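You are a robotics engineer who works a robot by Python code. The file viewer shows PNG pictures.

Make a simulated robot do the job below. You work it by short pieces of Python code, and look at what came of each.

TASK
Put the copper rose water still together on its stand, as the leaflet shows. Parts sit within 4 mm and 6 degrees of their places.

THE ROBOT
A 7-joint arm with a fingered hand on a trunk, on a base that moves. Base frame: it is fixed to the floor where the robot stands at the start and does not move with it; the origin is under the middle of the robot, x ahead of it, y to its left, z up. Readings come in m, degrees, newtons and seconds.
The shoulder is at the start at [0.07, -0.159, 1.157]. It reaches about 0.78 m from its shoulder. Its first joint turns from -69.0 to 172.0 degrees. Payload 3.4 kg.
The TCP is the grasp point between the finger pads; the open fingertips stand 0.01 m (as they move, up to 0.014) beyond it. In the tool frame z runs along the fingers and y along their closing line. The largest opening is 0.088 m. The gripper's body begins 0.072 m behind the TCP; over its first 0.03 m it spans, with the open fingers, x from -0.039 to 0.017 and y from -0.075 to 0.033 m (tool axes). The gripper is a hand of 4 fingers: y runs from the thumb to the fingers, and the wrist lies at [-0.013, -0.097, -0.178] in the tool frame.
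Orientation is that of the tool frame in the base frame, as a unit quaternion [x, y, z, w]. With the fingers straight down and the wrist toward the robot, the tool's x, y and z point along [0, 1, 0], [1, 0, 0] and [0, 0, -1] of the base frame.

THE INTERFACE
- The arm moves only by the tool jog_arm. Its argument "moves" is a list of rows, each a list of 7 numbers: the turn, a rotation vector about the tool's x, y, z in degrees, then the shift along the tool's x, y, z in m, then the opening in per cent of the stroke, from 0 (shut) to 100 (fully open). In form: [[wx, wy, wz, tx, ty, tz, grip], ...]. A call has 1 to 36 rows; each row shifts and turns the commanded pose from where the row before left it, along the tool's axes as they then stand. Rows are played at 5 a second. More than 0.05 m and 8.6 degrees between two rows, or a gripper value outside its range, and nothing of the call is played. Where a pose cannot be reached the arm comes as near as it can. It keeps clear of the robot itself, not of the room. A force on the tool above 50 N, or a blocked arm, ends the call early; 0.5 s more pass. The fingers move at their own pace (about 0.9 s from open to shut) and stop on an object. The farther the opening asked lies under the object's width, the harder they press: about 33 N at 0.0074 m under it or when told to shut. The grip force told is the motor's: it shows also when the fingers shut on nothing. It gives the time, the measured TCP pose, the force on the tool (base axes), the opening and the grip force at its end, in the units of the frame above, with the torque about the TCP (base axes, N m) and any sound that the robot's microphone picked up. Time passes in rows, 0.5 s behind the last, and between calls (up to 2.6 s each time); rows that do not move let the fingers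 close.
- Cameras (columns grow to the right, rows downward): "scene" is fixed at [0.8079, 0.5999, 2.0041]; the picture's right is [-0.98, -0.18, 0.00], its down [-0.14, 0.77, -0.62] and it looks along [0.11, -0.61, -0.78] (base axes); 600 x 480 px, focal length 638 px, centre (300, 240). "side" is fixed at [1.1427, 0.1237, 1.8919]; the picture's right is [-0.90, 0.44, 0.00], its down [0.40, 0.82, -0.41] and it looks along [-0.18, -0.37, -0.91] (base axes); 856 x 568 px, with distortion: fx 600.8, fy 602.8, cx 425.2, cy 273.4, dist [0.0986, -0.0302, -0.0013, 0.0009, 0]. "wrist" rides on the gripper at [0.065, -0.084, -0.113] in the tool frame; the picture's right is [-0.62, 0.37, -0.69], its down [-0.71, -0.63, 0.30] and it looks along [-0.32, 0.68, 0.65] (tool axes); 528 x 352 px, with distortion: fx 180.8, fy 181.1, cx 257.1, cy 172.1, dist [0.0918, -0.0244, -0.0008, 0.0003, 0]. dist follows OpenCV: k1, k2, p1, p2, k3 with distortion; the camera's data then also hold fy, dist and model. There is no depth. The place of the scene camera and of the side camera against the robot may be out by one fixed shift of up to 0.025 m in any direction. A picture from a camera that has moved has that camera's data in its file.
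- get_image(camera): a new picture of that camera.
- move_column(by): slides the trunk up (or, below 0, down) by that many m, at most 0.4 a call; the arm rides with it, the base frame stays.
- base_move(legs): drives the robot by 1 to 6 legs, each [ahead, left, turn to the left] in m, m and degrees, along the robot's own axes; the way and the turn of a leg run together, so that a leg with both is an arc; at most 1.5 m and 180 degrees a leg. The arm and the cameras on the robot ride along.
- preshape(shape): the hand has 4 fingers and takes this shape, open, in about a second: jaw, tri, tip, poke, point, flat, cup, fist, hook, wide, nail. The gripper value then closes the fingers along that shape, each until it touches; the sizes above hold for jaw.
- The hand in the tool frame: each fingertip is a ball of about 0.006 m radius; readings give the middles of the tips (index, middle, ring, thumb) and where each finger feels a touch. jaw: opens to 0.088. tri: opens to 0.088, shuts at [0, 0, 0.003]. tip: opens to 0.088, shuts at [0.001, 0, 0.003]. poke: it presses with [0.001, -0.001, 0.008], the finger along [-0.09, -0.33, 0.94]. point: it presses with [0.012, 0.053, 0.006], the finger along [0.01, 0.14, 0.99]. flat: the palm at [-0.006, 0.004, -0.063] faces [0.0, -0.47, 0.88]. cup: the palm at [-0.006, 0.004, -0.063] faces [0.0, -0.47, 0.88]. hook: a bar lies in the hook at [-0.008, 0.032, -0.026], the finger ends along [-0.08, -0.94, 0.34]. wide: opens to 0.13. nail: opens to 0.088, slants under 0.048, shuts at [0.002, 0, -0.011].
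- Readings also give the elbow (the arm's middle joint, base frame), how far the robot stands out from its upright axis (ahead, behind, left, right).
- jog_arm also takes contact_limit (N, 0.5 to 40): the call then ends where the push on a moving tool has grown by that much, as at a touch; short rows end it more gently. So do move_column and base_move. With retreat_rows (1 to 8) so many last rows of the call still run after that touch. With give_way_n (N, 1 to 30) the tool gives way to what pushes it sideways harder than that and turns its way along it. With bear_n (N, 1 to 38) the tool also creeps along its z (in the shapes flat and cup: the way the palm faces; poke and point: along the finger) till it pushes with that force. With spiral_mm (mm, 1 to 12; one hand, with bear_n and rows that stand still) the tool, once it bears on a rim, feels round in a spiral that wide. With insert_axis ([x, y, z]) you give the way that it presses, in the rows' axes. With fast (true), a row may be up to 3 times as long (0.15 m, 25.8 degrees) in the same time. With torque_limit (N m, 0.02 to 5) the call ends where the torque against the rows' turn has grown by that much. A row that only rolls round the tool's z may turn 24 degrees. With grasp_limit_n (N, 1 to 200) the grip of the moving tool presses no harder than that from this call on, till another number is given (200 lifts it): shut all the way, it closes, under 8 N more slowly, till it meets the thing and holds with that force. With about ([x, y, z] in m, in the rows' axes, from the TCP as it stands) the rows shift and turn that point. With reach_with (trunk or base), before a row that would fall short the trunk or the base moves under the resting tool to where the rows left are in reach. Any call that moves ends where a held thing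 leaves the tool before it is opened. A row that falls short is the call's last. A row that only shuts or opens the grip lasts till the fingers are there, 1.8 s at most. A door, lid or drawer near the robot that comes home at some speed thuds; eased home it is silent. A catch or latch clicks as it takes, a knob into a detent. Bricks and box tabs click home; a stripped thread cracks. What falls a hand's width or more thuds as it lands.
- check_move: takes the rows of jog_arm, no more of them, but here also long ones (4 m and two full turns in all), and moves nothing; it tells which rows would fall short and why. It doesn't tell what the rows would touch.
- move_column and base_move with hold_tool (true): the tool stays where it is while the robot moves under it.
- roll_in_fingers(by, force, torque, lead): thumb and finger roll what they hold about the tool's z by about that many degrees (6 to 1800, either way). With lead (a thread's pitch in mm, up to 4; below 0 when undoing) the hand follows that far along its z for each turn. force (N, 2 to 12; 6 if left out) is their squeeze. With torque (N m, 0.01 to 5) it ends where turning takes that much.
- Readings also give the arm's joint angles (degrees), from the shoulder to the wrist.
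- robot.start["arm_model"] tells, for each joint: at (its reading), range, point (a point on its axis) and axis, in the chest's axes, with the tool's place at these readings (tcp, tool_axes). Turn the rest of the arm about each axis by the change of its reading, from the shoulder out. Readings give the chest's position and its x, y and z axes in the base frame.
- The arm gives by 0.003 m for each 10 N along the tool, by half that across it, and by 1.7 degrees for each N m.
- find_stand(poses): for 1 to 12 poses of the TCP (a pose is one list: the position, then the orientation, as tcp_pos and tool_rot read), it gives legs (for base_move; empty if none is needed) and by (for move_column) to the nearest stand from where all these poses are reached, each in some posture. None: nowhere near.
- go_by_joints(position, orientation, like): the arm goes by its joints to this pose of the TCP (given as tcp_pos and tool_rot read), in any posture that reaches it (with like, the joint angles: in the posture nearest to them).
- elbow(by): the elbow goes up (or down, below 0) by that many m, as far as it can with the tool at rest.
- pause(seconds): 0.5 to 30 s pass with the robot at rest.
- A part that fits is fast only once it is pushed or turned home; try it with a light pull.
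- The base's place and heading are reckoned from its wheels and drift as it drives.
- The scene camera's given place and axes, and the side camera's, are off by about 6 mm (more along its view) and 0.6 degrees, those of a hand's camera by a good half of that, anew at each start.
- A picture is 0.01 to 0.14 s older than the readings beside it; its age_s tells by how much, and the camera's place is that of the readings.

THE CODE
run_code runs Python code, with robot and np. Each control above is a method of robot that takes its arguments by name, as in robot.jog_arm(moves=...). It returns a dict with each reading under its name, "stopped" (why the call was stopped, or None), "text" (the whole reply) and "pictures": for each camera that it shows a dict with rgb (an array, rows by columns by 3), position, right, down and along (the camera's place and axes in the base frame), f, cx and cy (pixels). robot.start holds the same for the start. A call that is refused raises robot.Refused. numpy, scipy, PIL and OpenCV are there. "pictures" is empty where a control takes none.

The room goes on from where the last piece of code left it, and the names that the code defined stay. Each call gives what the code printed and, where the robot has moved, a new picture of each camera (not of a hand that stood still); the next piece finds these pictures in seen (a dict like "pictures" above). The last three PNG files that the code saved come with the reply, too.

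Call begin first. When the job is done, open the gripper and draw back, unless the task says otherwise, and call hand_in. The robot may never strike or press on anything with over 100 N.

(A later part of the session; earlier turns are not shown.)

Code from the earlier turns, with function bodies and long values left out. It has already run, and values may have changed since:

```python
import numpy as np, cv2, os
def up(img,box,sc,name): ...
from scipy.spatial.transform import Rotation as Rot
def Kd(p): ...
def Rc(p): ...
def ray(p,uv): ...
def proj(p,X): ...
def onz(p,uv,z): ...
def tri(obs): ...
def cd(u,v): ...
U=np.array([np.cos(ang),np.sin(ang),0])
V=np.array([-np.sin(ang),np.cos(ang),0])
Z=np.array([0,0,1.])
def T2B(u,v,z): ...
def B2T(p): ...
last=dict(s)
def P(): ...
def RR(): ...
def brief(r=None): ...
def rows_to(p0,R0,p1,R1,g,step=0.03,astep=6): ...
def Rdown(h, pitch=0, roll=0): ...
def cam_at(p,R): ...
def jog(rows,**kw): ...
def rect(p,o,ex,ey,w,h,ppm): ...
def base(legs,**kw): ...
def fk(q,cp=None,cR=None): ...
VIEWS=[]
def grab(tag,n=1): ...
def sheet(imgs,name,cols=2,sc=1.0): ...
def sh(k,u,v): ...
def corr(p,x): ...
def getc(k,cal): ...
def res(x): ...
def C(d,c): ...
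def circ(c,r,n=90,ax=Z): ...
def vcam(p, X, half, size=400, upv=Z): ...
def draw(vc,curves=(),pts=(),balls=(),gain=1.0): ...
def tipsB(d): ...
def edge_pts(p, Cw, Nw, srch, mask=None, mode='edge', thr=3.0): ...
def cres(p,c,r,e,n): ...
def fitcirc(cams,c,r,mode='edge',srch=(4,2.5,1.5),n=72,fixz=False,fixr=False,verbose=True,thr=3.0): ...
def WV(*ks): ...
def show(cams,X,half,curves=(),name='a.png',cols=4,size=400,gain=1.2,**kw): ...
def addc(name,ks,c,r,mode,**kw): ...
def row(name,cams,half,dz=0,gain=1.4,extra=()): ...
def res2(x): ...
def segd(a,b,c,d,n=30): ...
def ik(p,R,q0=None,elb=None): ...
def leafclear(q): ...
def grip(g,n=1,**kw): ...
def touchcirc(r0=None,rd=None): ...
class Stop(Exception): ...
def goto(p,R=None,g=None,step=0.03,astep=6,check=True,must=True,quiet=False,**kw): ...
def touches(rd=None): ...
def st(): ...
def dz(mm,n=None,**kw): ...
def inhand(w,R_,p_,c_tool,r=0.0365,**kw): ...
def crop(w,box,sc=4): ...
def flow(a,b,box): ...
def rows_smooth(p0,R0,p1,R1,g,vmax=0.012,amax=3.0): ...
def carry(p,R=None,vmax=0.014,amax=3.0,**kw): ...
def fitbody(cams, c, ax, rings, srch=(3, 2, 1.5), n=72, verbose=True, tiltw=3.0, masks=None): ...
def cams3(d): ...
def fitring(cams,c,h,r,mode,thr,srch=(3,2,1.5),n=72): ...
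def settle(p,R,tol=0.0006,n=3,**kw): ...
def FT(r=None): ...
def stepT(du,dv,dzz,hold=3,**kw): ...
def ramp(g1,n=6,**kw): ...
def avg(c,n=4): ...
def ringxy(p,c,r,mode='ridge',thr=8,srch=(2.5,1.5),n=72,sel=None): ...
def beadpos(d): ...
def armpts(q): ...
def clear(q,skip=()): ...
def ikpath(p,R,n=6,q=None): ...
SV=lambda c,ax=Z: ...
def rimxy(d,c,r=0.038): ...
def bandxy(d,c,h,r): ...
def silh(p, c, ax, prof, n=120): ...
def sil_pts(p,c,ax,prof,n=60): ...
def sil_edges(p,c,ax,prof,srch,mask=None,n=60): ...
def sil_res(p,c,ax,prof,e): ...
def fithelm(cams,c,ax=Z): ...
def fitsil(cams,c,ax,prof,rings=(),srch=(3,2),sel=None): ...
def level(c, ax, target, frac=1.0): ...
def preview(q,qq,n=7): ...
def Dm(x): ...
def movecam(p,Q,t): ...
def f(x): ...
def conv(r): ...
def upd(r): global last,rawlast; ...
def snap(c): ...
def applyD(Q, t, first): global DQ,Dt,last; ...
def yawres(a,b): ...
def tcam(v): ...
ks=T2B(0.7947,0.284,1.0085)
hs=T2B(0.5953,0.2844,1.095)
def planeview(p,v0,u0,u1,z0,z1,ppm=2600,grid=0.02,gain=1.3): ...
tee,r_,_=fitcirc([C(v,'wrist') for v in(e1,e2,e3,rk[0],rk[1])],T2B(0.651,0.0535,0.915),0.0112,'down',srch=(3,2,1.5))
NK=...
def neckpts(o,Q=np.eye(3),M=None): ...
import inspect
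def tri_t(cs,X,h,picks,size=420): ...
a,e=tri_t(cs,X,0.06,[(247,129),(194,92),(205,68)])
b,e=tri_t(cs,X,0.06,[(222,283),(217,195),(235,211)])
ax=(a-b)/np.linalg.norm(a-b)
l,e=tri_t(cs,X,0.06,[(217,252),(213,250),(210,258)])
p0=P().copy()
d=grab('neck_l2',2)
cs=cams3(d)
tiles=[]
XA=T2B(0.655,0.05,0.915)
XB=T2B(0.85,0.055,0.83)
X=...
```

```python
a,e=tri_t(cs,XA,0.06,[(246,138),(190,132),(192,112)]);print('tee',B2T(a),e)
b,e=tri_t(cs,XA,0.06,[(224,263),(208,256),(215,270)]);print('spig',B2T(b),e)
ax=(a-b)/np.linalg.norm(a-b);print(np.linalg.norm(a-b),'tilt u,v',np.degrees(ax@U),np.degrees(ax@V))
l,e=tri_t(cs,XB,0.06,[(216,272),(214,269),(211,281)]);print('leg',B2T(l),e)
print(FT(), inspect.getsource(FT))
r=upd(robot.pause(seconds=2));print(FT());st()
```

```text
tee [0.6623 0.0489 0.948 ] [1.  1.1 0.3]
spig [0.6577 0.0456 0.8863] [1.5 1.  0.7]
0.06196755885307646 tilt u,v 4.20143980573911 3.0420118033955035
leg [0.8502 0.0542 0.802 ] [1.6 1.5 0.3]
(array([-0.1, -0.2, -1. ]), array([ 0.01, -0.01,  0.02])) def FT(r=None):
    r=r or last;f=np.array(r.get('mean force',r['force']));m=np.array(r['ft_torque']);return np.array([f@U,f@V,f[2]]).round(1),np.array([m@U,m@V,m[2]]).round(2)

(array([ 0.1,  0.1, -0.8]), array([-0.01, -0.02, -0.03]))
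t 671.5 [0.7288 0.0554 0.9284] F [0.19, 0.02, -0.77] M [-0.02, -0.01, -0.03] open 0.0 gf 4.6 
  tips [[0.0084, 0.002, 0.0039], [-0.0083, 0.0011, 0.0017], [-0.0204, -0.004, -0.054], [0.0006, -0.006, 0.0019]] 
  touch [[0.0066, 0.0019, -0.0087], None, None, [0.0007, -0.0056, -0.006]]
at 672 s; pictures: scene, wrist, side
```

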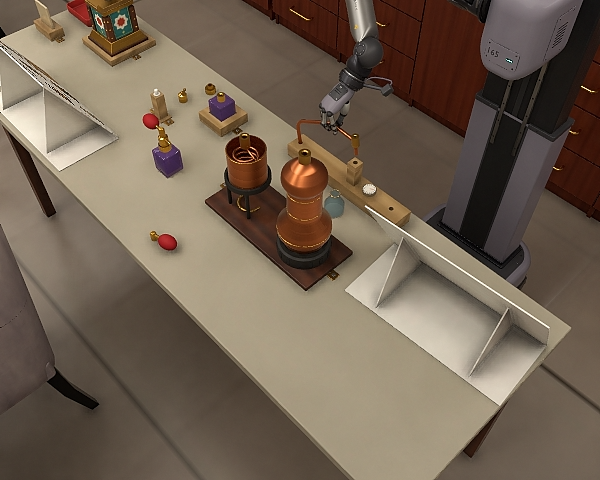

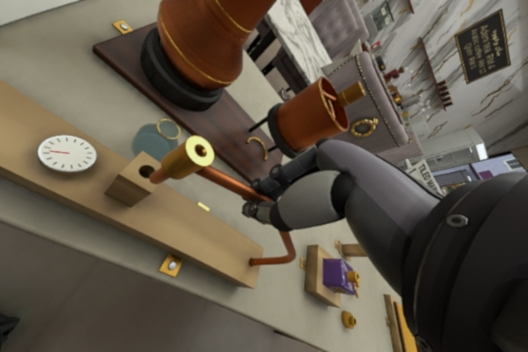

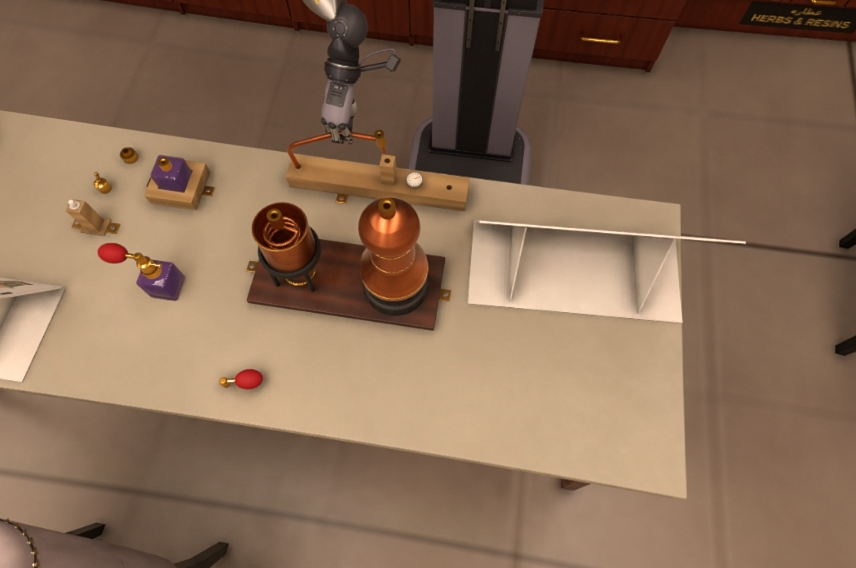

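```python
from scipy.optimize import least_squares
from scipy import ndimage as ndi
TB=np.array([U,V,Z]).T
def nk_model(M=None,legend=0.14):
    M=NK if M is None else M
    M=np.vstack([M[M[:,1]>-0.1],[0.2,-legend]])
    t=np.r_[0,np.cumsum(np.linalg.norm(np.diff(M,axis=0),axis=1))];tt=np.arange(0.006,t[-1],0.005)
    f=lambda s:np.c_[np.interp(s,t,M[:,0]),0*s,np.interp(s,t,M[:,1])]
    pts=f(tt);tg=f(tt+0.002)-f(tt-0.002);tg/=np.linalg.norm(tg,axis=1)[:,None];r=np.full(len(tt),0.0046)
    zs=np.arange(-0.027,-0.002,0.003);z2=np.arange(-0.057,-0.036,0.003)
    pts=np.vstack([pts,np.c_[0*zs,0*zs,zs],np.c_[0*z2,0*z2,z2]]);tg=np.vstack([tg,np.tile([0,0,1.],(len(zs)+len(z2),1))]);r=np.r_[r,np.full(len(zs),0.010),np.full(len(z2),0.0044)]
    return pts,tg,r
def lab(c):
    if '_lab' not in c: c['_lab']=cv2.cvtColor(c['rgb'].astype(np.float32)/255,cv2.COLOR_RGB2Lab)*np.array([0.45,1,1],np.float32)
    return c['_lab']
def samp(im,uv):
    sh=uv.shape[:-1];q=uv.reshape(-1,2).astype(np.float32)
    return np.stack([ndi.map_coordinates(im[...,k],[q[:,1],q[:,0]],order=1,mode='nearest') for k in range(3)],-1).reshape(*sh,3)
def tube_meas(c,X,Tg,r,srch):
    # for each sample: offset (m) across the tube, where both edges are strongest
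    o=np.array(c['position']);vw=X-o;vw/=np.linalg.norm(vw,axis=1)[:,None]
    n=np.cross(vw,Tg);sn=np.linalg.norm(n,axis=1);n/=sn[:,None]
    dist=np.linalg.norm(X-o,axis=1);px=dist/c['f']
    offs=np.linspace(-srch,srch,41);im=lab(c)
    def S(o_): # o_ (N,K)
        Y=X[:,None,:]+n[:,None,:]*o_[...,None];return samp(im,proj(c,Y.reshape(-1,3)).reshape(len(X),-1,2))
    h=(0.7*px)[:,None];g=[]
    for s in(-1,1):
        e=offs[None,:]+s*r[:,None];a=S(e-s*h);b=S(e+s*h)
        g.append(np.linalg.norm(a-b,axis=-1)*( (np.hypot(a[...,1],a[...,2])-np.hypot(b[...,1],b[...,2]))>-2))
    sc=np.sqrt(g[0]*g[1]);k=sc.argmax(1);w=sc[np.arange(len(X)),k]
    mid=S(offs[k][:,None])[:,0];chroma=np.hypot(mid[:,1],mid[:,2])
    ok=(k>0)&(k<40)&(w>3)&(chroma>15)&(sn>0.3)
    return X+n*offs[k][:,None],n,ok,px
def fitneck(cs,o,Q,mod=None,srchs=(0.005,0.003,0.002),zmin=None,verbose=True,picks=(),skip=None):
    pts,tg,r=mod or nk_model()
    for srch in srchs:
        X=o+pts@Q.T;Tg=tg@Q.T;obs=[]
        vis=np.ones(len(X),bool) if zmin is None else zmin(X,pts)
        for c in cs:
            Y,n,ok,px=tube_meas(c,X,Tg,r,srch);ok&=vis&(np.abs(pts[:,0]-0.072)>0.024)
            obs.append((Y[ok],n[ok],pts[ok],np.maximum(px[ok]*0.4,0.0005)))
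        def res(x):
            Q2=Rot.from_rotvec(x[3:]).as_matrix()@Q;o2=o+x[:3]
            return np.concatenate([np.sum((o2+p@Q2.T-Y)*n,1)/s for Y,n,p,s in obs])
        s=least_squares(res,np.zeros(6),loss='cauchy',f_scale=1.0,x_scale=[1e-3]*3+[1e-2]*3)
        Q=Rot.from_rotvec(s.x[3:]).as_matrix()@Q;o=o+s.x[:3]
    if verbose: print('n',[len(x[0]) for x in obs],'med res',np.median(np.abs(s.fun)).round(2));neckinfo(o,Q)
    return o,Q
LEG=0.14
def neckinfo(o,Q):
    print('tee',B2T(o),'spig',B2T(o+Q@[0,0,-0.064]),'leg',B2T(o+Q@[0.2,0,-LEG]),'pitch(tee up) %.1f roll(top +v) %.1f yaw %.1f'%(np.degrees(Q[:,2]@U),np.degrees(Q[:,2]@V),np.degrees(Q[:,0]@V)))
def neckframe(a,b,l):
    z=(a-b)/np.linalg.norm(a-b);x=l-a;x-=z*(x@z);x/=np.linalg.norm(x);return a,np.array([x,np.cross(z,x),z]).T
def shown(cs,o,Q,name='a.png',ov=True):
    pts,tg,r=nk_model(legend=LEG);X=o+pts@Q.T;tiles=[]
    for Xc,h in[(o+Q@[0.01,0,-0.04],0.06),(o+Q@[0.19,0,-0.105],0.07)]:
        for c in cs: tiles.append(draw(vcam(c,Xc,h,420),[X] if ov else [],gain=1.3))
    sheet(tiles,name,3)
o,Q=neckframe(a,b,l)
o,Q=fitneck(cs,o,Q,zmin=lambda X,p:X[:,2]>0.81)
shown(cs,o,Q)
```

```text
n [52, 56, 54] med res 0.49
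tee [0.6636 0.0498 0.949 ] spig [0.6574 0.0432 0.8856] leg [0.8483 0.0512 0.7893] pitch(tee up) 5.6 roll(top +v) 6.0 yaw 4.6
at 672 s; pictures: a.png
```

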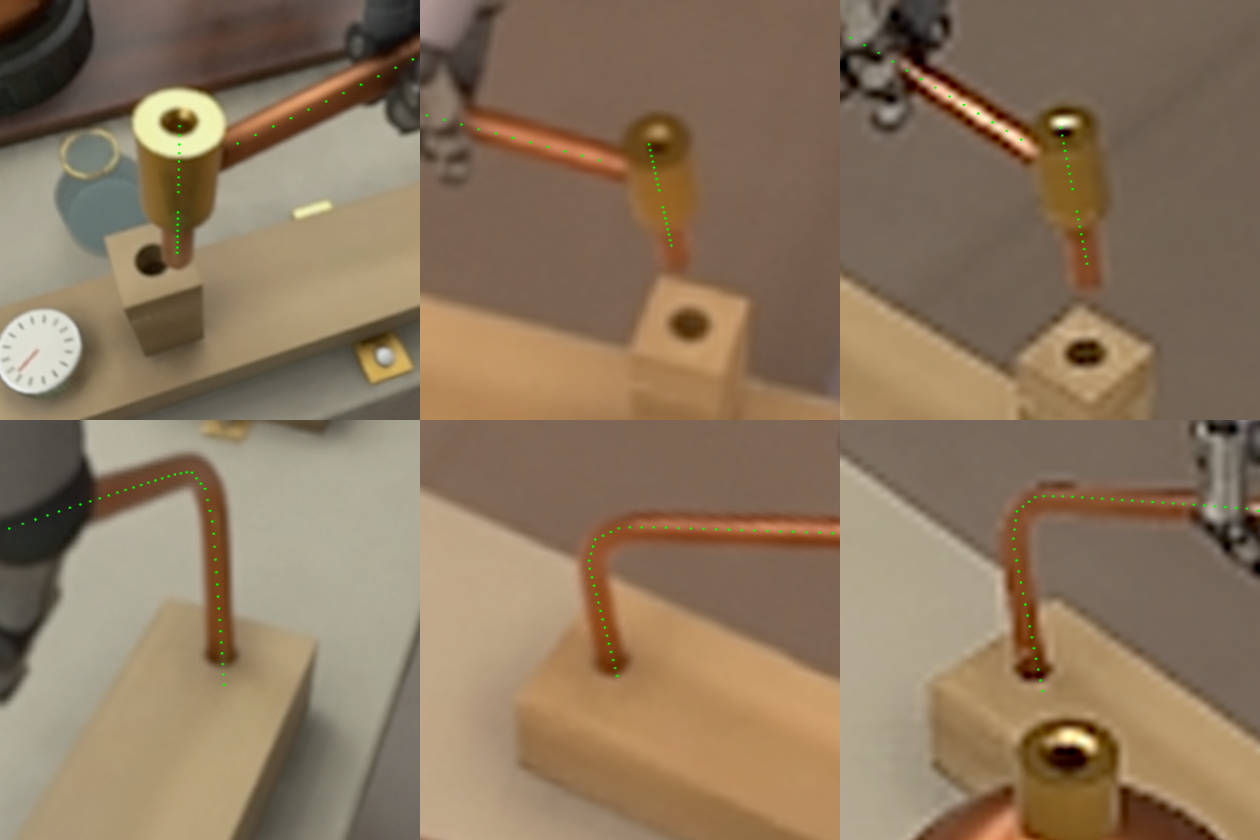

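```python
print([(i,v['tag']) for i,v in enumerate(VIEWS)][-22:])
for i in range(len(VIEWS)-16,len(VIEWS)-3):
    v=VIEWS[i]
    try:
        print(i,v['tag'],B2T(v['p']));fitneck(cams3(v),tee,TB,zmin=lambda X,p:np.where(p[:,0]<0.005,X[:,2]>0.875,X[:,2]>0.81))
    except Exception as ex: print(ex)
```

```text
[(71, 'coil'), (72, 'k0'), (73, 'k1'), (74, 'kup'), (75, 'kover'), (76, 'coil on'), (77, 'coil on'), (78, 'coil on'), (79, 'neck'), (80, 'neck'), (81, 'neck'), (82, 'n0'), (83, 'n1'), (84, 'n2'), (85, 'n0'), (86, 'n1'), (87, 'n2'), (88, 'n0'), (89, 'nlean'), (90, 'neck_now'), (91, 'neck_l1'), (92, 'neck_l2')]
77 coil on [0.7795 0.2808 1.0592]
n [1, 49, 51] med res 0.27
tee [0.649  0.0542 0.9177] spig [0.6481 0.0573 0.8537] leg [0.847  0.0587 0.775 ] pitch(tee up) 0.8 roll(top +v) -2.8 yaw -0.6
78 coil on [0.7997 0.1207 1.0613]
n [34, 48, 49] med res 0.3
tee [0.6496 0.0531 0.9158] spig [0.6488 0.0566 0.8519] leg [0.8479 0.0581 0.7735] pitch(tee up) 0.7 roll(top +v) -3.1 yaw -0.7
79 neck [0.8401 0.039  0.9792]
n [49, 42, 49] med res 0.53
tee [0.6521 0.0534 0.917 ] spig [0.6509 0.0519 0.853 ] leg [0.8494 0.0513 0.7733] pitch(tee up) 1.1 roll(top +v) 1.4 yaw 0.4
80 neck [ 0.801  -0.0001  0.9505]
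n [50, 44, 47] med res 0.52
tee [0.6524 0.0537 0.9173] spig [0.6512 0.0511 0.8534] leg [0.8497 0.0499 0.7735] pitch(tee up) 1.1 roll(top +v) 2.3 yaw 0.6
81 neck [0.7261 0.0534 0.9517]
n [39, 46, 51] med res 0.6
tee [0.6506 0.0535 0.9158] spig [0.65   0.0519 0.8518] leg [0.8493 0.0508 0.7739] pitch(tee up) 0.5 roll(top +v) 1.5 yaw 0.3
82 n0 [0.7274 0.053  0.9189]
n [40, 46, 39] med res 0.5
tee [0.6505 0.0539 0.9167] spig [0.6497 0.0527 0.8527] leg [0.8487 0.0517 0.7742] pitch(tee up) 0.7 roll(top +v) 1.0 yaw 0.1
83 n1 [0.7276 0.053  0.9192]
n [45, 46, 38] med res 0.44
tee [0.6507 0.0537 0.9167] spig [0.6498 0.0528 0.8527] leg [0.8488 0.0511 0.7741] pitch(tee up) 0.7 roll(top +v) 0.8 yaw -0.2
84 n2 [0.7294 0.0516 0.928 ]
n [48, 44, 46] med res 0.43
tee [0.65   0.0521 0.9173] spig [0.6492 0.0512 0.8533] leg [0.8481 0.0507 0.7746] pitch(tee up) 0.8 roll(top +v) 0.8 yaw 0.2
85 n0 [0.7278 0.0539 0.9141]
n [39, 41, 39] med res 0.47
tee [0.6506 0.0516 0.917 ] spig [0.6494 0.0496 0.853 ] leg [0.8478 0.0494 0.7731] pitch(tee up) 1.1 roll(top +v) 1.8 yaw 0.6
86 n1 [0.7279 0.0539 0.9137]
n [45, 44, 45] med res 0.41
tee [0.6513 0.0549 0.9185] spig [0.6498 0.0532 0.8546] leg [0.848  0.0498 0.7739] pitch(tee up) 1.3 roll(top +v) 1.5 yaw -0.4
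87 n2 [0.7282 0.0543 0.9219]
n [31, 56, 52] med res 0.45
tee [0.6553 0.05   0.9354] spig [0.6527 0.0445 0.8717] leg [0.8489 0.0521 0.7867] pitch(tee up) 2.3 roll(top +v) 4.9 yaw 4.1
88 n0 [0.7265 0.054  0.9171]
n [29, 51, 45] med res 0.42
tee [0.663  0.0492 0.9313] spig [0.6568 0.0446 0.8677] leg [0.8481 0.0519 0.7721] pitch(tee up) 5.5 roll(top +v) 4.1 yaw 3.7
89 nlean [0.7267 0.0541 0.9167]
n [51, 53, 50] med res 0.51
tee [0.6634 0.0475 0.9344] spig [0.6574 0.0401 0.8711] leg [0.8482 0.0497 0.7748] pitch(tee up) 5.4 roll(top +v) 6.6 yaw 5.2
at 672 s; pictures: none, as the robot has not moved
```

```python
BIAS=Rot.from_rotvec(np.radians(-0.7*V+1.2*U-0.2*Z)).as_matrix()
def inhand(d,o,Q): return d['R'].T@(o-d['p']),d['R'].T@Q
NH=[inhand(d,o,Q)]
def look(tag='n',n=2,zmin=None,showit=True,ov=True):
    global d,cs,o,Q
    d=grab(tag,n);cs=cams3(d);oh,Qh=NH[-1]
    o,Q=fitneck(cs,d['p']+d['R']@oh,d['R']@Qh,mod=nk_model(legend=LEG),srchs=(0.009,0.005,0.003,0.002),zmin=zmin)
    NH.append(inhand(d,o,Q));dq=Rot.from_matrix(NH[-1][1]@Qh.T).as_rotvec()
    print('t',last['t'],'TCP in neck',(Q.T@(d['p']-o)*1000).round(1),'slip deg (tool)',np.degrees(dq).round(1),'touch',last.get('touch'))
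    if showit: shown(cs,o,Q,ov=ov)
for i in range(5):
    stepT(0.3,0.3,4.0,hold=1)
look('nfree',zmin=lambda X,p:X[:,2]>0.81)
```

```text
[0.7284 0.0555 0.9335] [ 0.5  1.2 -1.2] [0.   0.01 0.01] 
[0.7282 0.0555 0.9384] [ 1.   0.5 -0.7] [ 0.06  0.   -0.01] 
[0.7289 0.0561 0.9405] [-0.2 -0.2 -1.6] [ 0.    0.   -0.02] 
[0.7305 0.0571 0.9441] [ 0.3  0.7 -0.9] [ 0.    0.03 -0.04] 
[0.7307 0.0576 0.9484] [-0.5 -0.3 -0.8] [0.02 0.01 0.03] 
n [55, 60, 55] med res 0.52
tee [0.666  0.0519 0.9694] spig [0.6587 0.0445 0.9062] leg [0.8477 0.0512 0.8063] pitch(tee up) 6.6 roll(top +v) 6.6 yaw 4.4
t 675.6 TCP in neck [ 66.8   2.2 -12.8] slip deg (tool) [ 0.9  1.  -0. ] touch [[0.0065, 0.0012, -0.0091], None, None, [0.0006, -0.0062, -0.0059]]
at 676 s; pictures: scene, wrist, side, a.png
```

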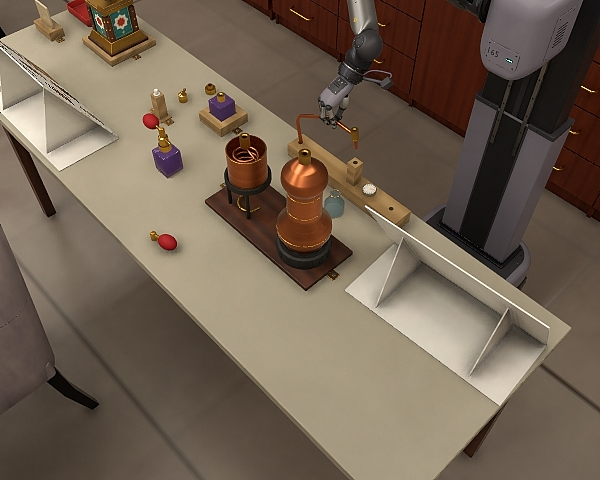

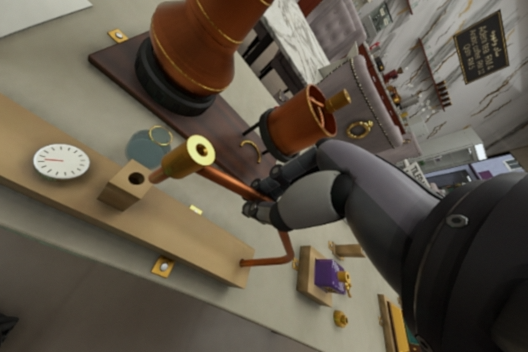

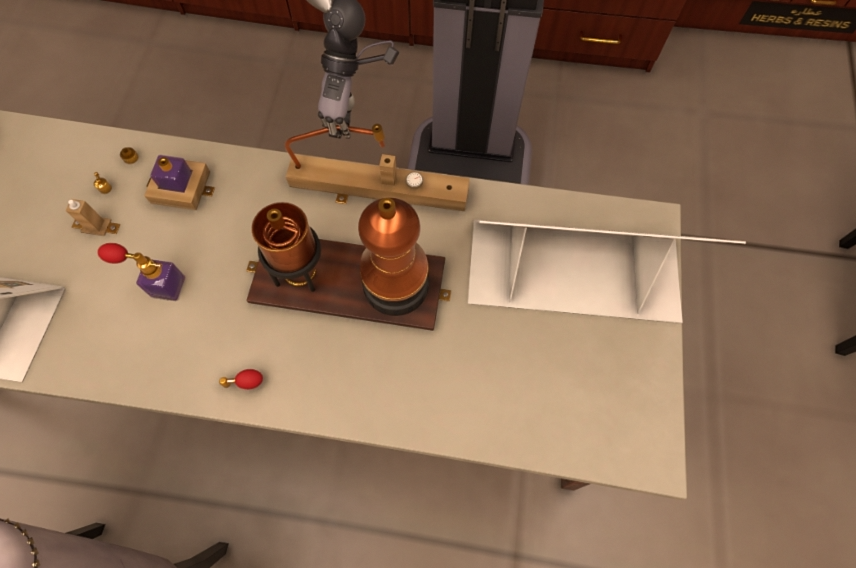

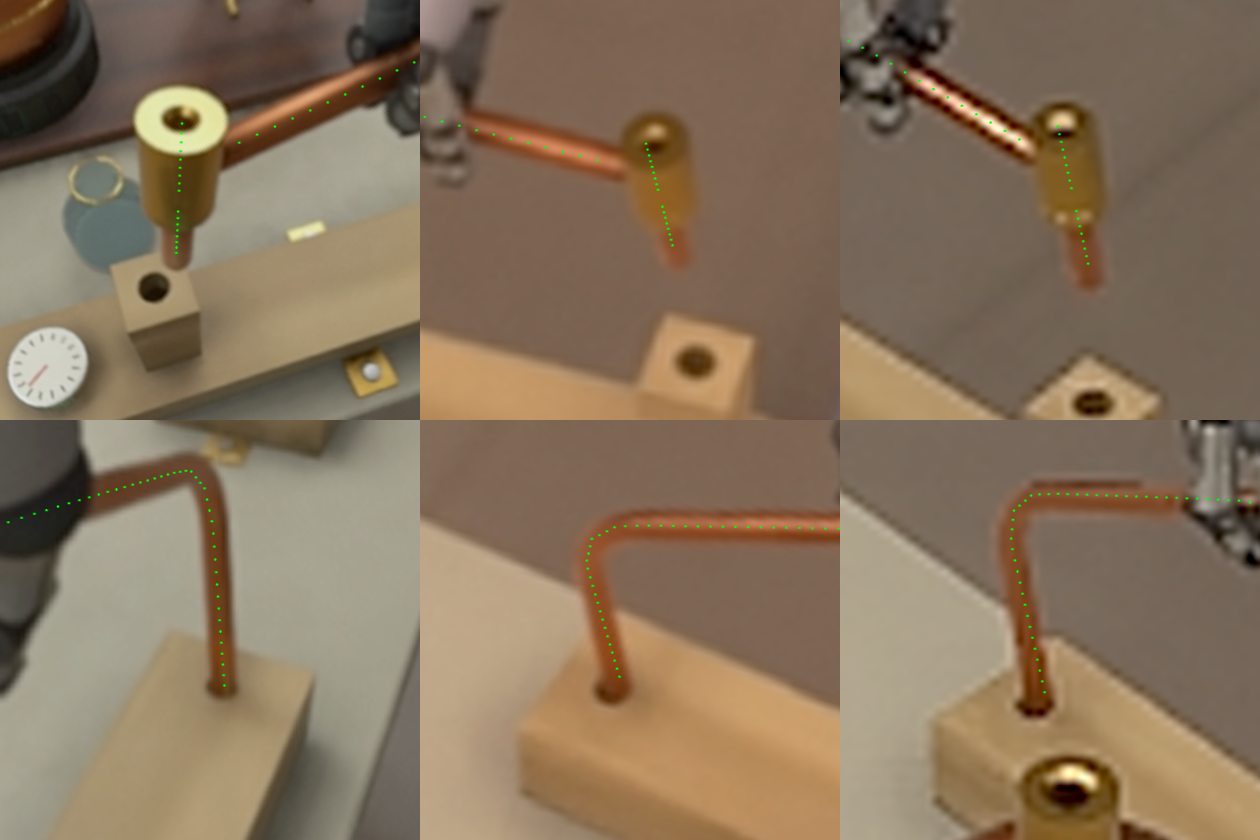

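```python
for i in range(4):
    stepT(0.0,0.0,5.0,hold=1)
look('nfree2',ov=False)
```

```text
[0.7295 0.0569 0.9546] [-0.7 -0.1 -1.5] [0.04 0.01 0.01] 
[0.7298 0.0559 0.9584] [ 0.5  0.2 -1.5] [-0.01  0.02 -0.01] 
[0.7299 0.0573 0.9622] [ 0.4  0.6 -2.1] [0.04 0.01 0.02] 
[0.7299 0.0573 0.9687] [-0.   0.2 -0.9] [0.   0.01 0.03] 
n [59, 60, 56] med res 0.49
tee [0.6647 0.0561 0.9906] spig [0.6545 0.0496 0.9277] leg [0.8396 0.0456 0.8205] pitch(tee up) 9.2 roll(top +v) 5.8 yaw 1.1
t 678.6 TCP in neck [ 67.9   1.1 -10.9] slip deg (tool) [-0.1  2.3  3.5] touch [[0.0072, 0.0031, -0.009], [-0.0088, 0.0029, -0.0032], None, [0.0014, -0.0052, -0.0057]]
at 679 s; pictures: scene, wrist, side, a.png
```

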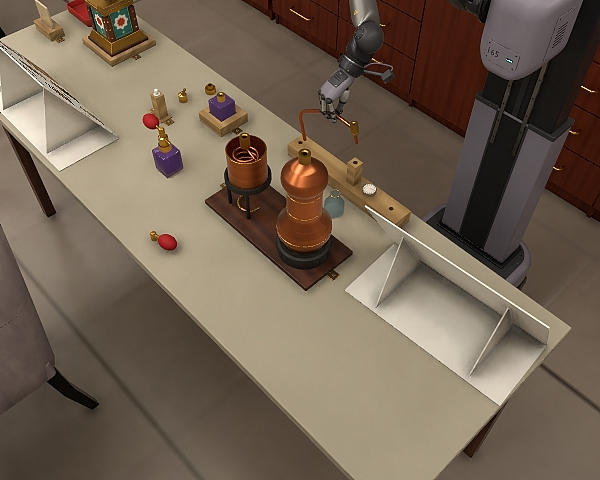

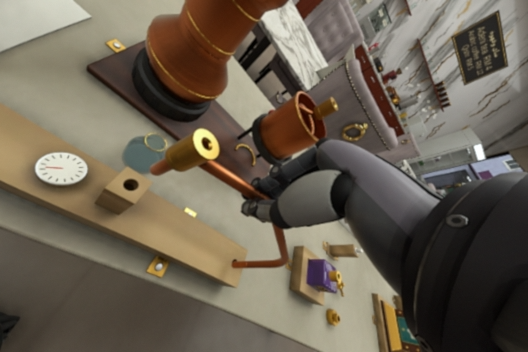

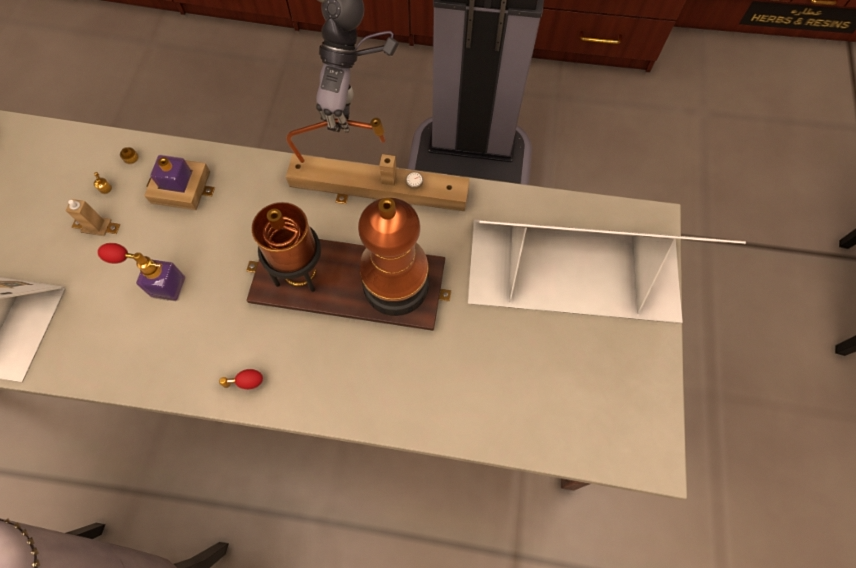

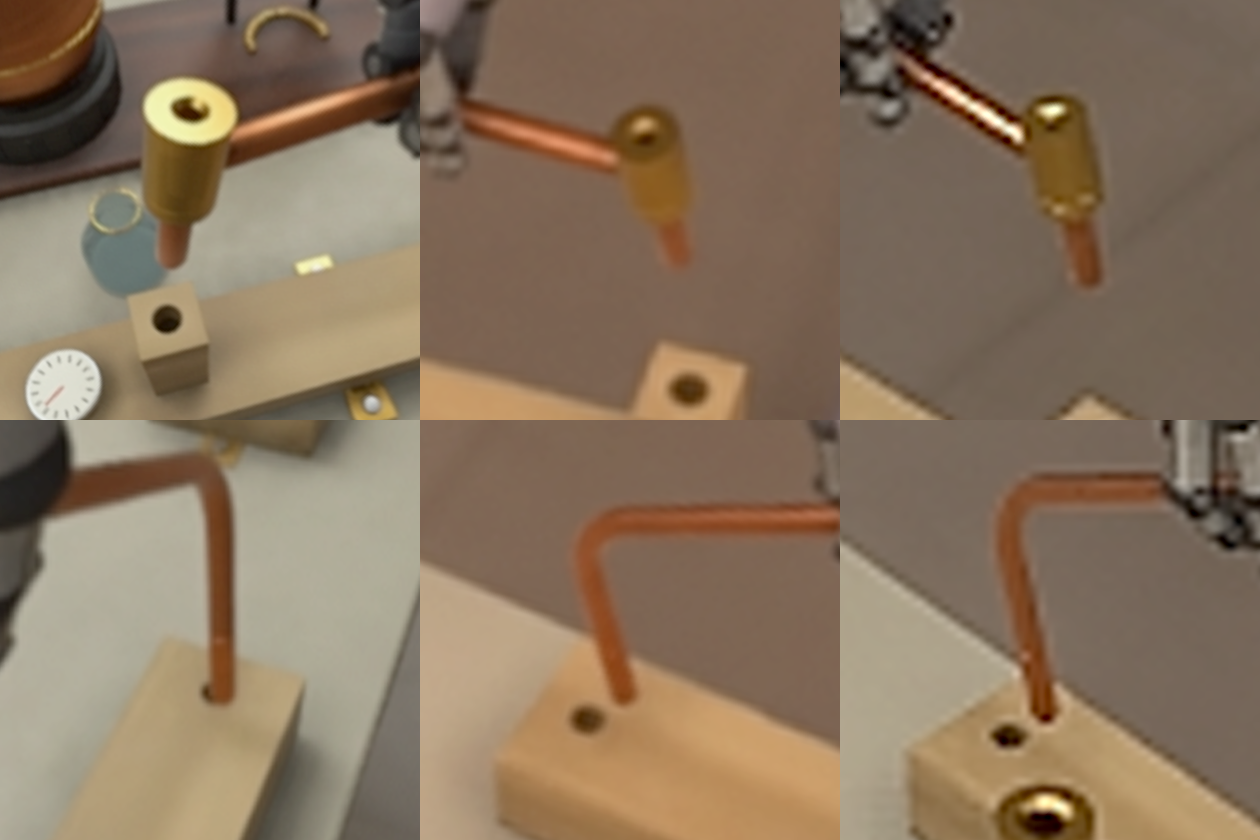

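```python
oh,Qh=NH[-2];Xc=o+Q@[0.19,0,-0.105]
l,e=tri_t(cs,Xc,0.07,[(222,697-420),(625-420,696-420),(1045-840,714-420)]);print('leg tip',B2T(l),e,Q.T@(l-o))
Xc=o+Q@[0.01,0,-0.04]
b,e=tri_t(cs,Xc,0.06,[(171,257),(260,260),(249,280)]);print('spig tip',B2T(b),e,Q.T@(b-o))
def levelR(o,Q,frac=1.0):
    Qt=BIAS@Q   # believed true pose
    dR=Rot.from_matrix(TB@Qt.T).as_rotvec()*frac
    return Rot.from_rotvec(dR).as_matrix()
dR=levelR(o,Q);print(np.degrees(TB.T@Rot.from_matrix(dR).as_rotvec()))
carry(P()+0.012*Z,dR@RR(),vmax=0.003,amax=1.5)
look('nlev')
```

```text
leg tip [0.8397 0.0466 0.8144] [1.1 1.1 0.5] [ 0.2011  0.0016 -0.1459]
spig tip [0.6545 0.0506 0.9293] [0.6 0.9 0.3] [-0.0003  0.0008 -0.0623]
[ 4.5338 -8.6132 -1.4225]
at [0.7307 0.0575 0.9807] err mm [-0.6  0.3  0. ] deg 0.8 F [0.7, 0.0, -0.4] open 0.0 gf 4.3 J [139.2, 70.1, 23.4, 138.2, -141.9, -65.9, 89.0] 
n [54, 56, 59] med res 0.58
tee [0.6643 0.0483 0.9946] spig [0.6615 0.0489 0.9307] leg [0.8572 0.0664 0.8461] pitch(tee up) 2.5 roll(top +v) -0.5 yaw 4.8
t 681.2 TCP in neck [ 67.1   3.6 -10.8] slip deg (tool) [-2.6  2.2 -4.4] touch [[0.0072, 0.0013, -0.0104], [-0.0081, 0.0014, -0.0034], None, [0.0009, -0.007, -0.007]]
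at 681 s; pictures: scene, wrist, side, a.png
```

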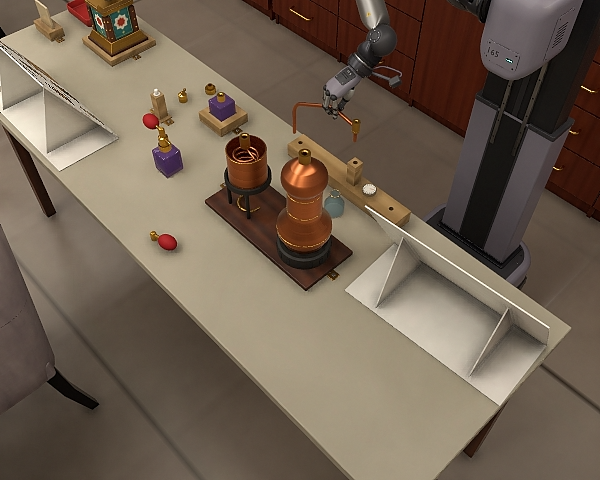

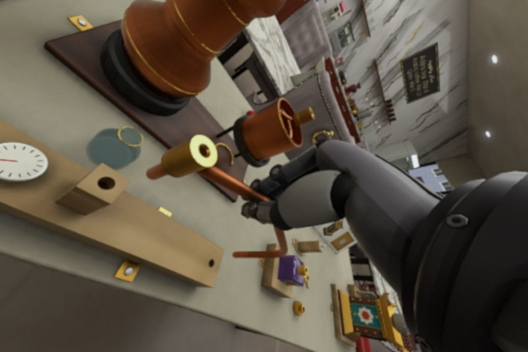

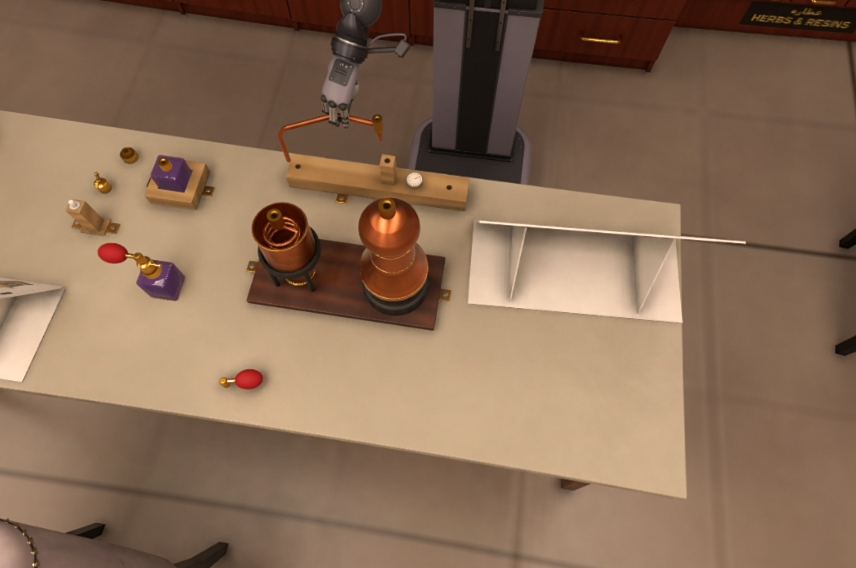

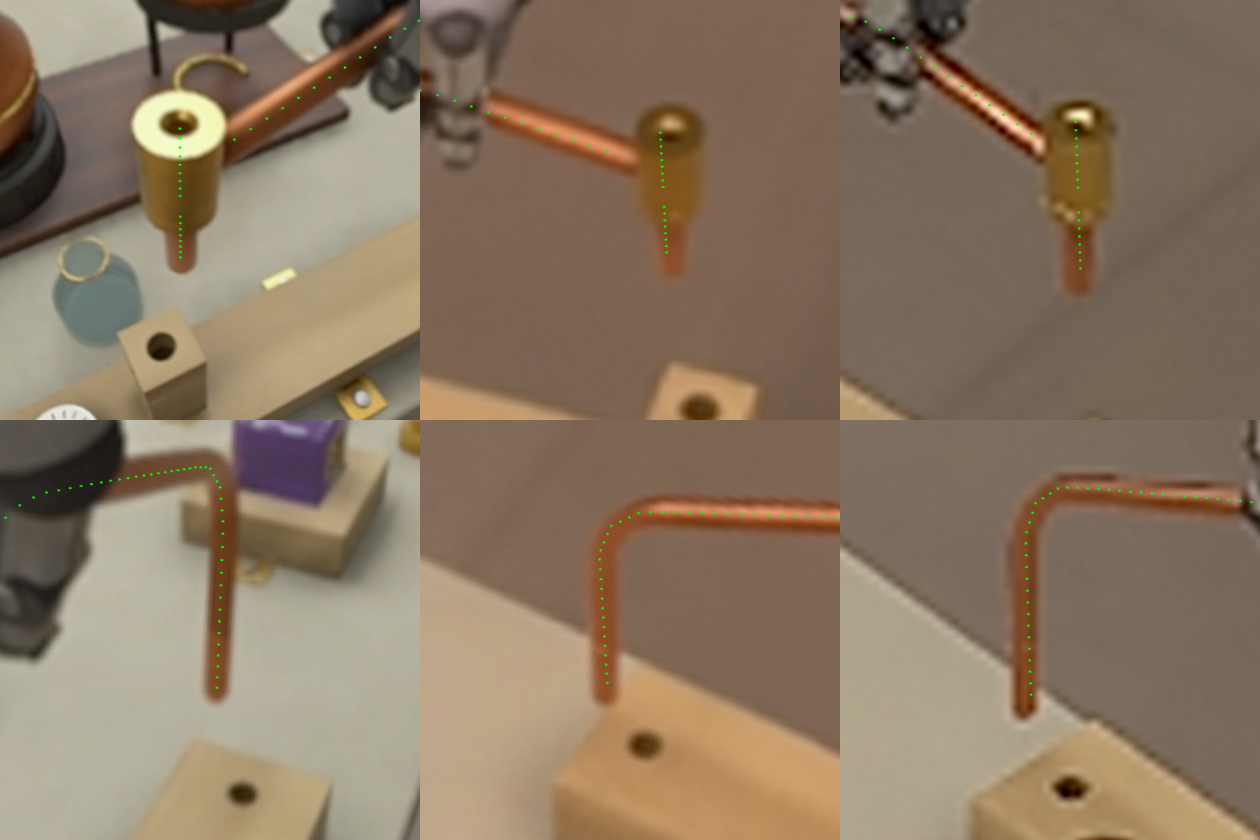

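```python
LEG=0.146
for i in range(3):
    upd(robot.pause(seconds=1.0));look('nwait',n=1,showit=False)
st()
```

```text
n [55, 56, 58] med res 0.47
tee [0.6643 0.0487 0.9948] spig [0.6613 0.0489 0.9309] leg [0.8565 0.0657 0.8396] pitch(tee up) 2.7 roll(top +v) -0.2 yaw 4.7
t 682.7 TCP in neck [ 67.    3.4 -10.8] slip deg (tool) [ 0.5  0.1 -0.1] touch [[0.007, 0.0007, -0.0099], [-0.0073, 0.0014, -0.0026], None, [0.0005, -0.0064, -0.006]]
n [56, 58, 62] med res 0.48
tee [0.6643 0.0495 0.995 ] spig [0.6613 0.0495 0.931 ] leg [0.8567 0.0639 0.8396] pitch(tee up) 2.7 roll(top +v) 0.0 yaw 4.1
t 684.2 TCP in neck [ 66.9   3.3 -10.9] slip deg (tool) [ 0.3 -0.1  0.5] touch [[0.0071, 0.0008, -0.0086], [-0.0085, 0.0017, -0.0028], None, [0.0019, -0.0071, -0.0065]]
n [56, 59, 61] med res 0.5
tee [0.6643 0.0495 0.9949] spig [0.6613 0.0494 0.931 ] leg [0.8567 0.0638 0.8397] pitch(tee up) 2.7 roll(top +v) 0.1 yaw 4.1
t 685.8 TCP in neck [ 67.    3.4 -10.9] slip deg (tool) [ 0.  -0.1 -0. ] touch [[0.0072, 0.0011, -0.009], [-0.0071, 0.0028, -0.0032], None, [0.0015, -0.0069, -0.0069]]
t 685.8 [0.7303 0.0577 0.9809] F [-0.18, -0.17, -0.88] M [0.01, 0.05, 0.01] open 0.0 gf 5.1 
  tips [[0.0078, 0.0014, 0.0028], [-0.0081, 0.0006, 0.0018], [-0.0204, -0.004, -0.054], [0.0005, -0.0081, 0.0027]] 
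  touch [[0.0072, 0.0011, -0.009], [-0.0071, 0.0028, -0.0032], None, [0.0015, -0.0069, -0.0069]]
at 686 s; pictures: scene, wrist, side
```

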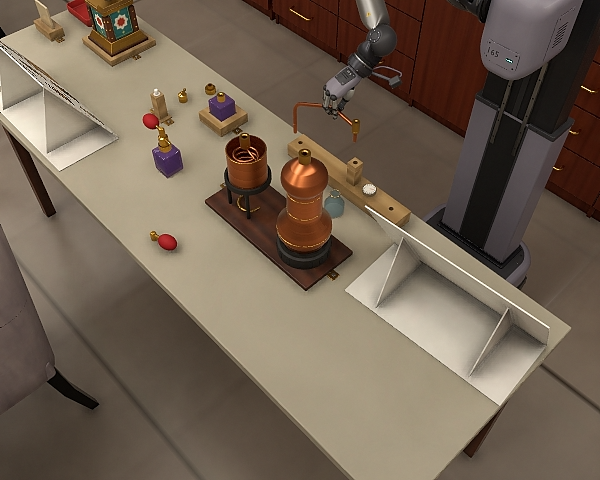

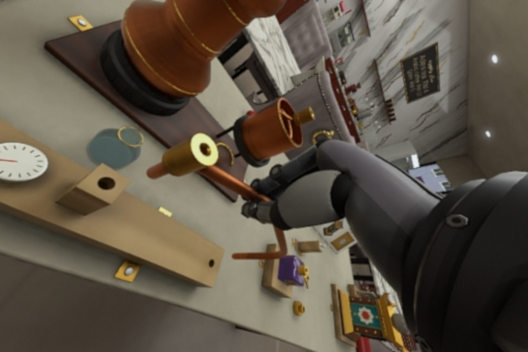

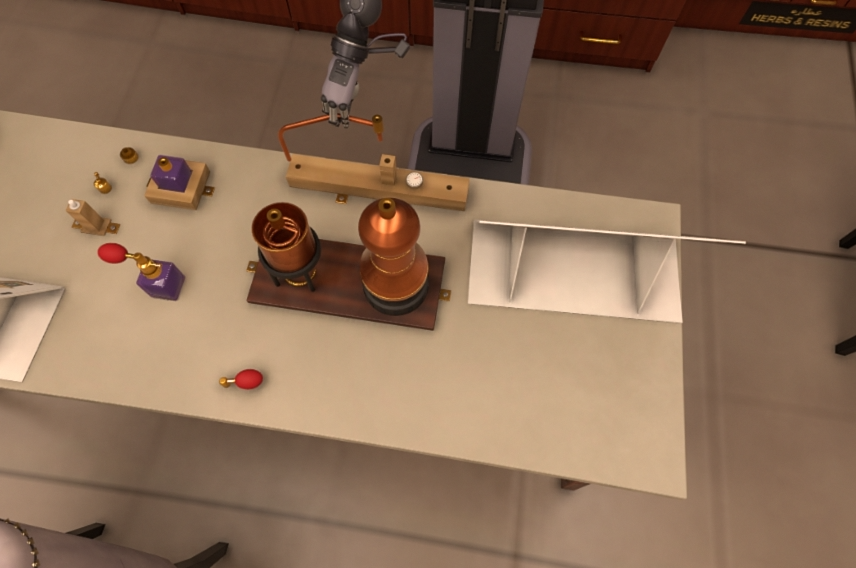

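```python
dR=levelR(o,Q);R1=dR@RR();print(np.degrees(TB.T@Rot.from_matrix(dR).as_rotvec()))
pA=T2B(0.70,0.14,1.175);pB=T2B(0.663,0.288,1.175)
rows=rows_to(P(),RR(),pA,R1,0,0.03,6)+rows_to(pA,R1,pB,R1,0,0.03,6)+rows_to(pB,R1,pB-0.07*Z,R1,0,0.03,6)
print(robot.check_move(moves=rows)['text'])
carry(pA,R1,vmax=0.010,amax=1.0)
look('nup')
```

```text
[-1.1969 -1.9276 -3.9814]
every row is in reach
fingertips at the last pose, as now bent (base frame): [[1.046, -0.379, 1.102], [1.055, -0.392, 1.105], [1.05, -0.401, 1.162], [1.044, -0.392, 1.102]]
at [0.6977 0.1392 1.1744] err mm [ 2.3 -0.6  0.6] deg 0.4 F [-1.2, -0.8, -1.4] open 0.0 gf 4.7 J [150.7, 48.0, 43.3, 113.1, -98.2, -71.3, 68.7] 
n [57, 52, 52] med res 0.74
tee [0.6317 0.1356 1.1891] spig [0.6295 0.1336 1.1252] leg [0.8265 0.133  1.0362] pitch(tee up) 2.0 roll(top +v) 1.8 yaw 0.5
t 692.9 TCP in neck [ 66.3   3.5 -12. ] slip deg (tool) [ 1.1  0.9 -0.2] touch [[0.0068, 0.0011, -0.0101], [-0.0076, 0.0026, -0.0026], None, [0.0002, -0.0071, -0.0068]]
at 693 s; pictures: scene, wrist, side, a.png
```

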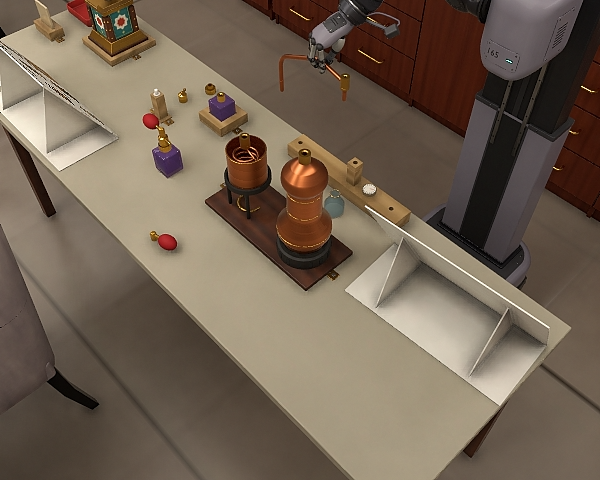

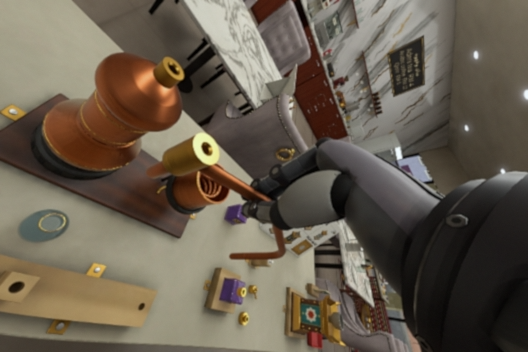

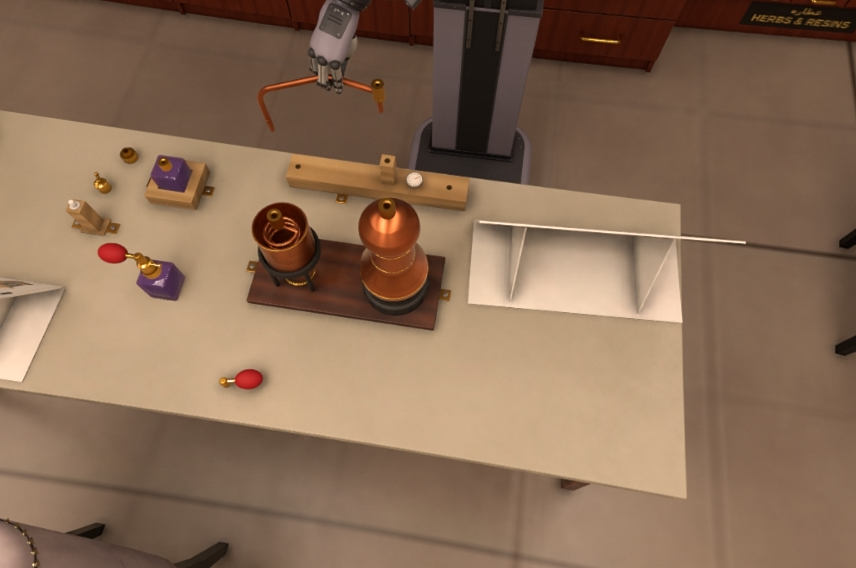

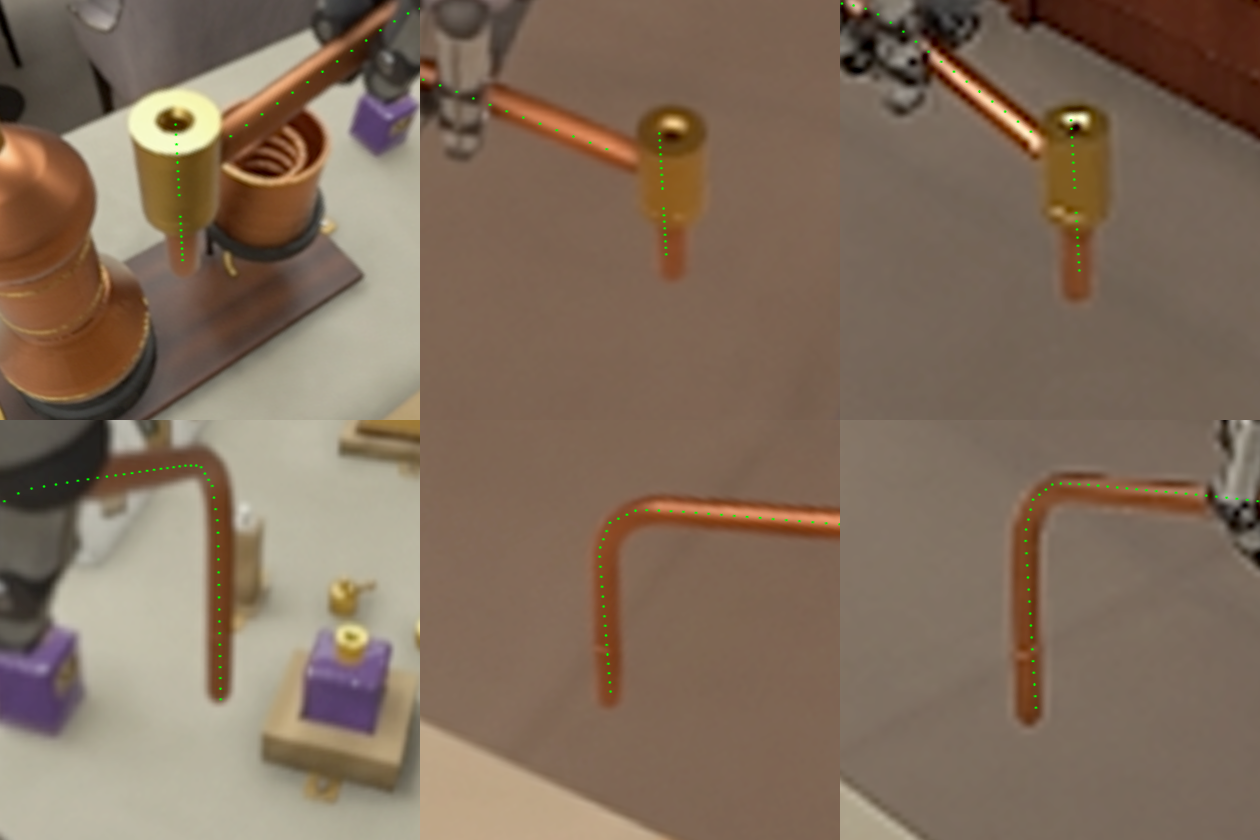

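```python
dR=levelR(o,Q);R1=dR@RR();print(np.degrees(TB.T@Rot.from_matrix(dR).as_rotvec()))
oh,Qh=NH[-1]
mid_h=oh+Qh@np.array([0.1,0,-0.105])
tgt=(hs+ks)/2+0.024*Z
p1=tgt-R1@mid_h;print(B2T(p1))
carry(p1,R1,vmax=0.008,amax=1.0)
settle(p1,R1,n=2)
look('nover',showit=False)
def socktiles(name='a.png',h=0.035,ov=False):
    tiles=[]
    for S in(hs,ks):
        for c in cs:
            vc=vcam(c,S+0.008*Z,h,420);tiles.append(draw(vc,[circ(S,0.007)] if ov else [],gain=1.3))
    sheet(tiles,name,3)
socktiles()
```

```text
[ 0.5728 -1.3239 -0.3889]
[0.6625 0.2896 1.1691]
at [0.6636 0.2891 1.1678] err mm [-0.7  1.   1.3] deg 0.7 F [-0.2, 0.2, -1.6] open 0.0 gf 5.4 J [127.3, 23.4, 48.9, 69.0, -91.6, -63.0, 55.0] 
settled [0.663  0.2871 1.1719] err [ 0.9  2.3 -2.8] deg 0.2
n [55, 58, 56] med res 0.62
tee [0.5955 0.2854 1.1855] spig [0.5935 0.2867 1.1215] leg [0.7908 0.2857 1.0332] pitch(tee up) 1.8 roll(top +v) -1.1 yaw -0.7
t 702.0 TCP in neck [ 67.8   2.  -11.4] slip deg (tool) [-1.6  1.4  1.4] touch [[0.0076, 0.001, -0.0106], [-0.0082, 0.0025, -0.0027], None, [0.001, -0.0068, -0.0066]]
at 702 s; pictures: scene, wrist, side, a.png
```

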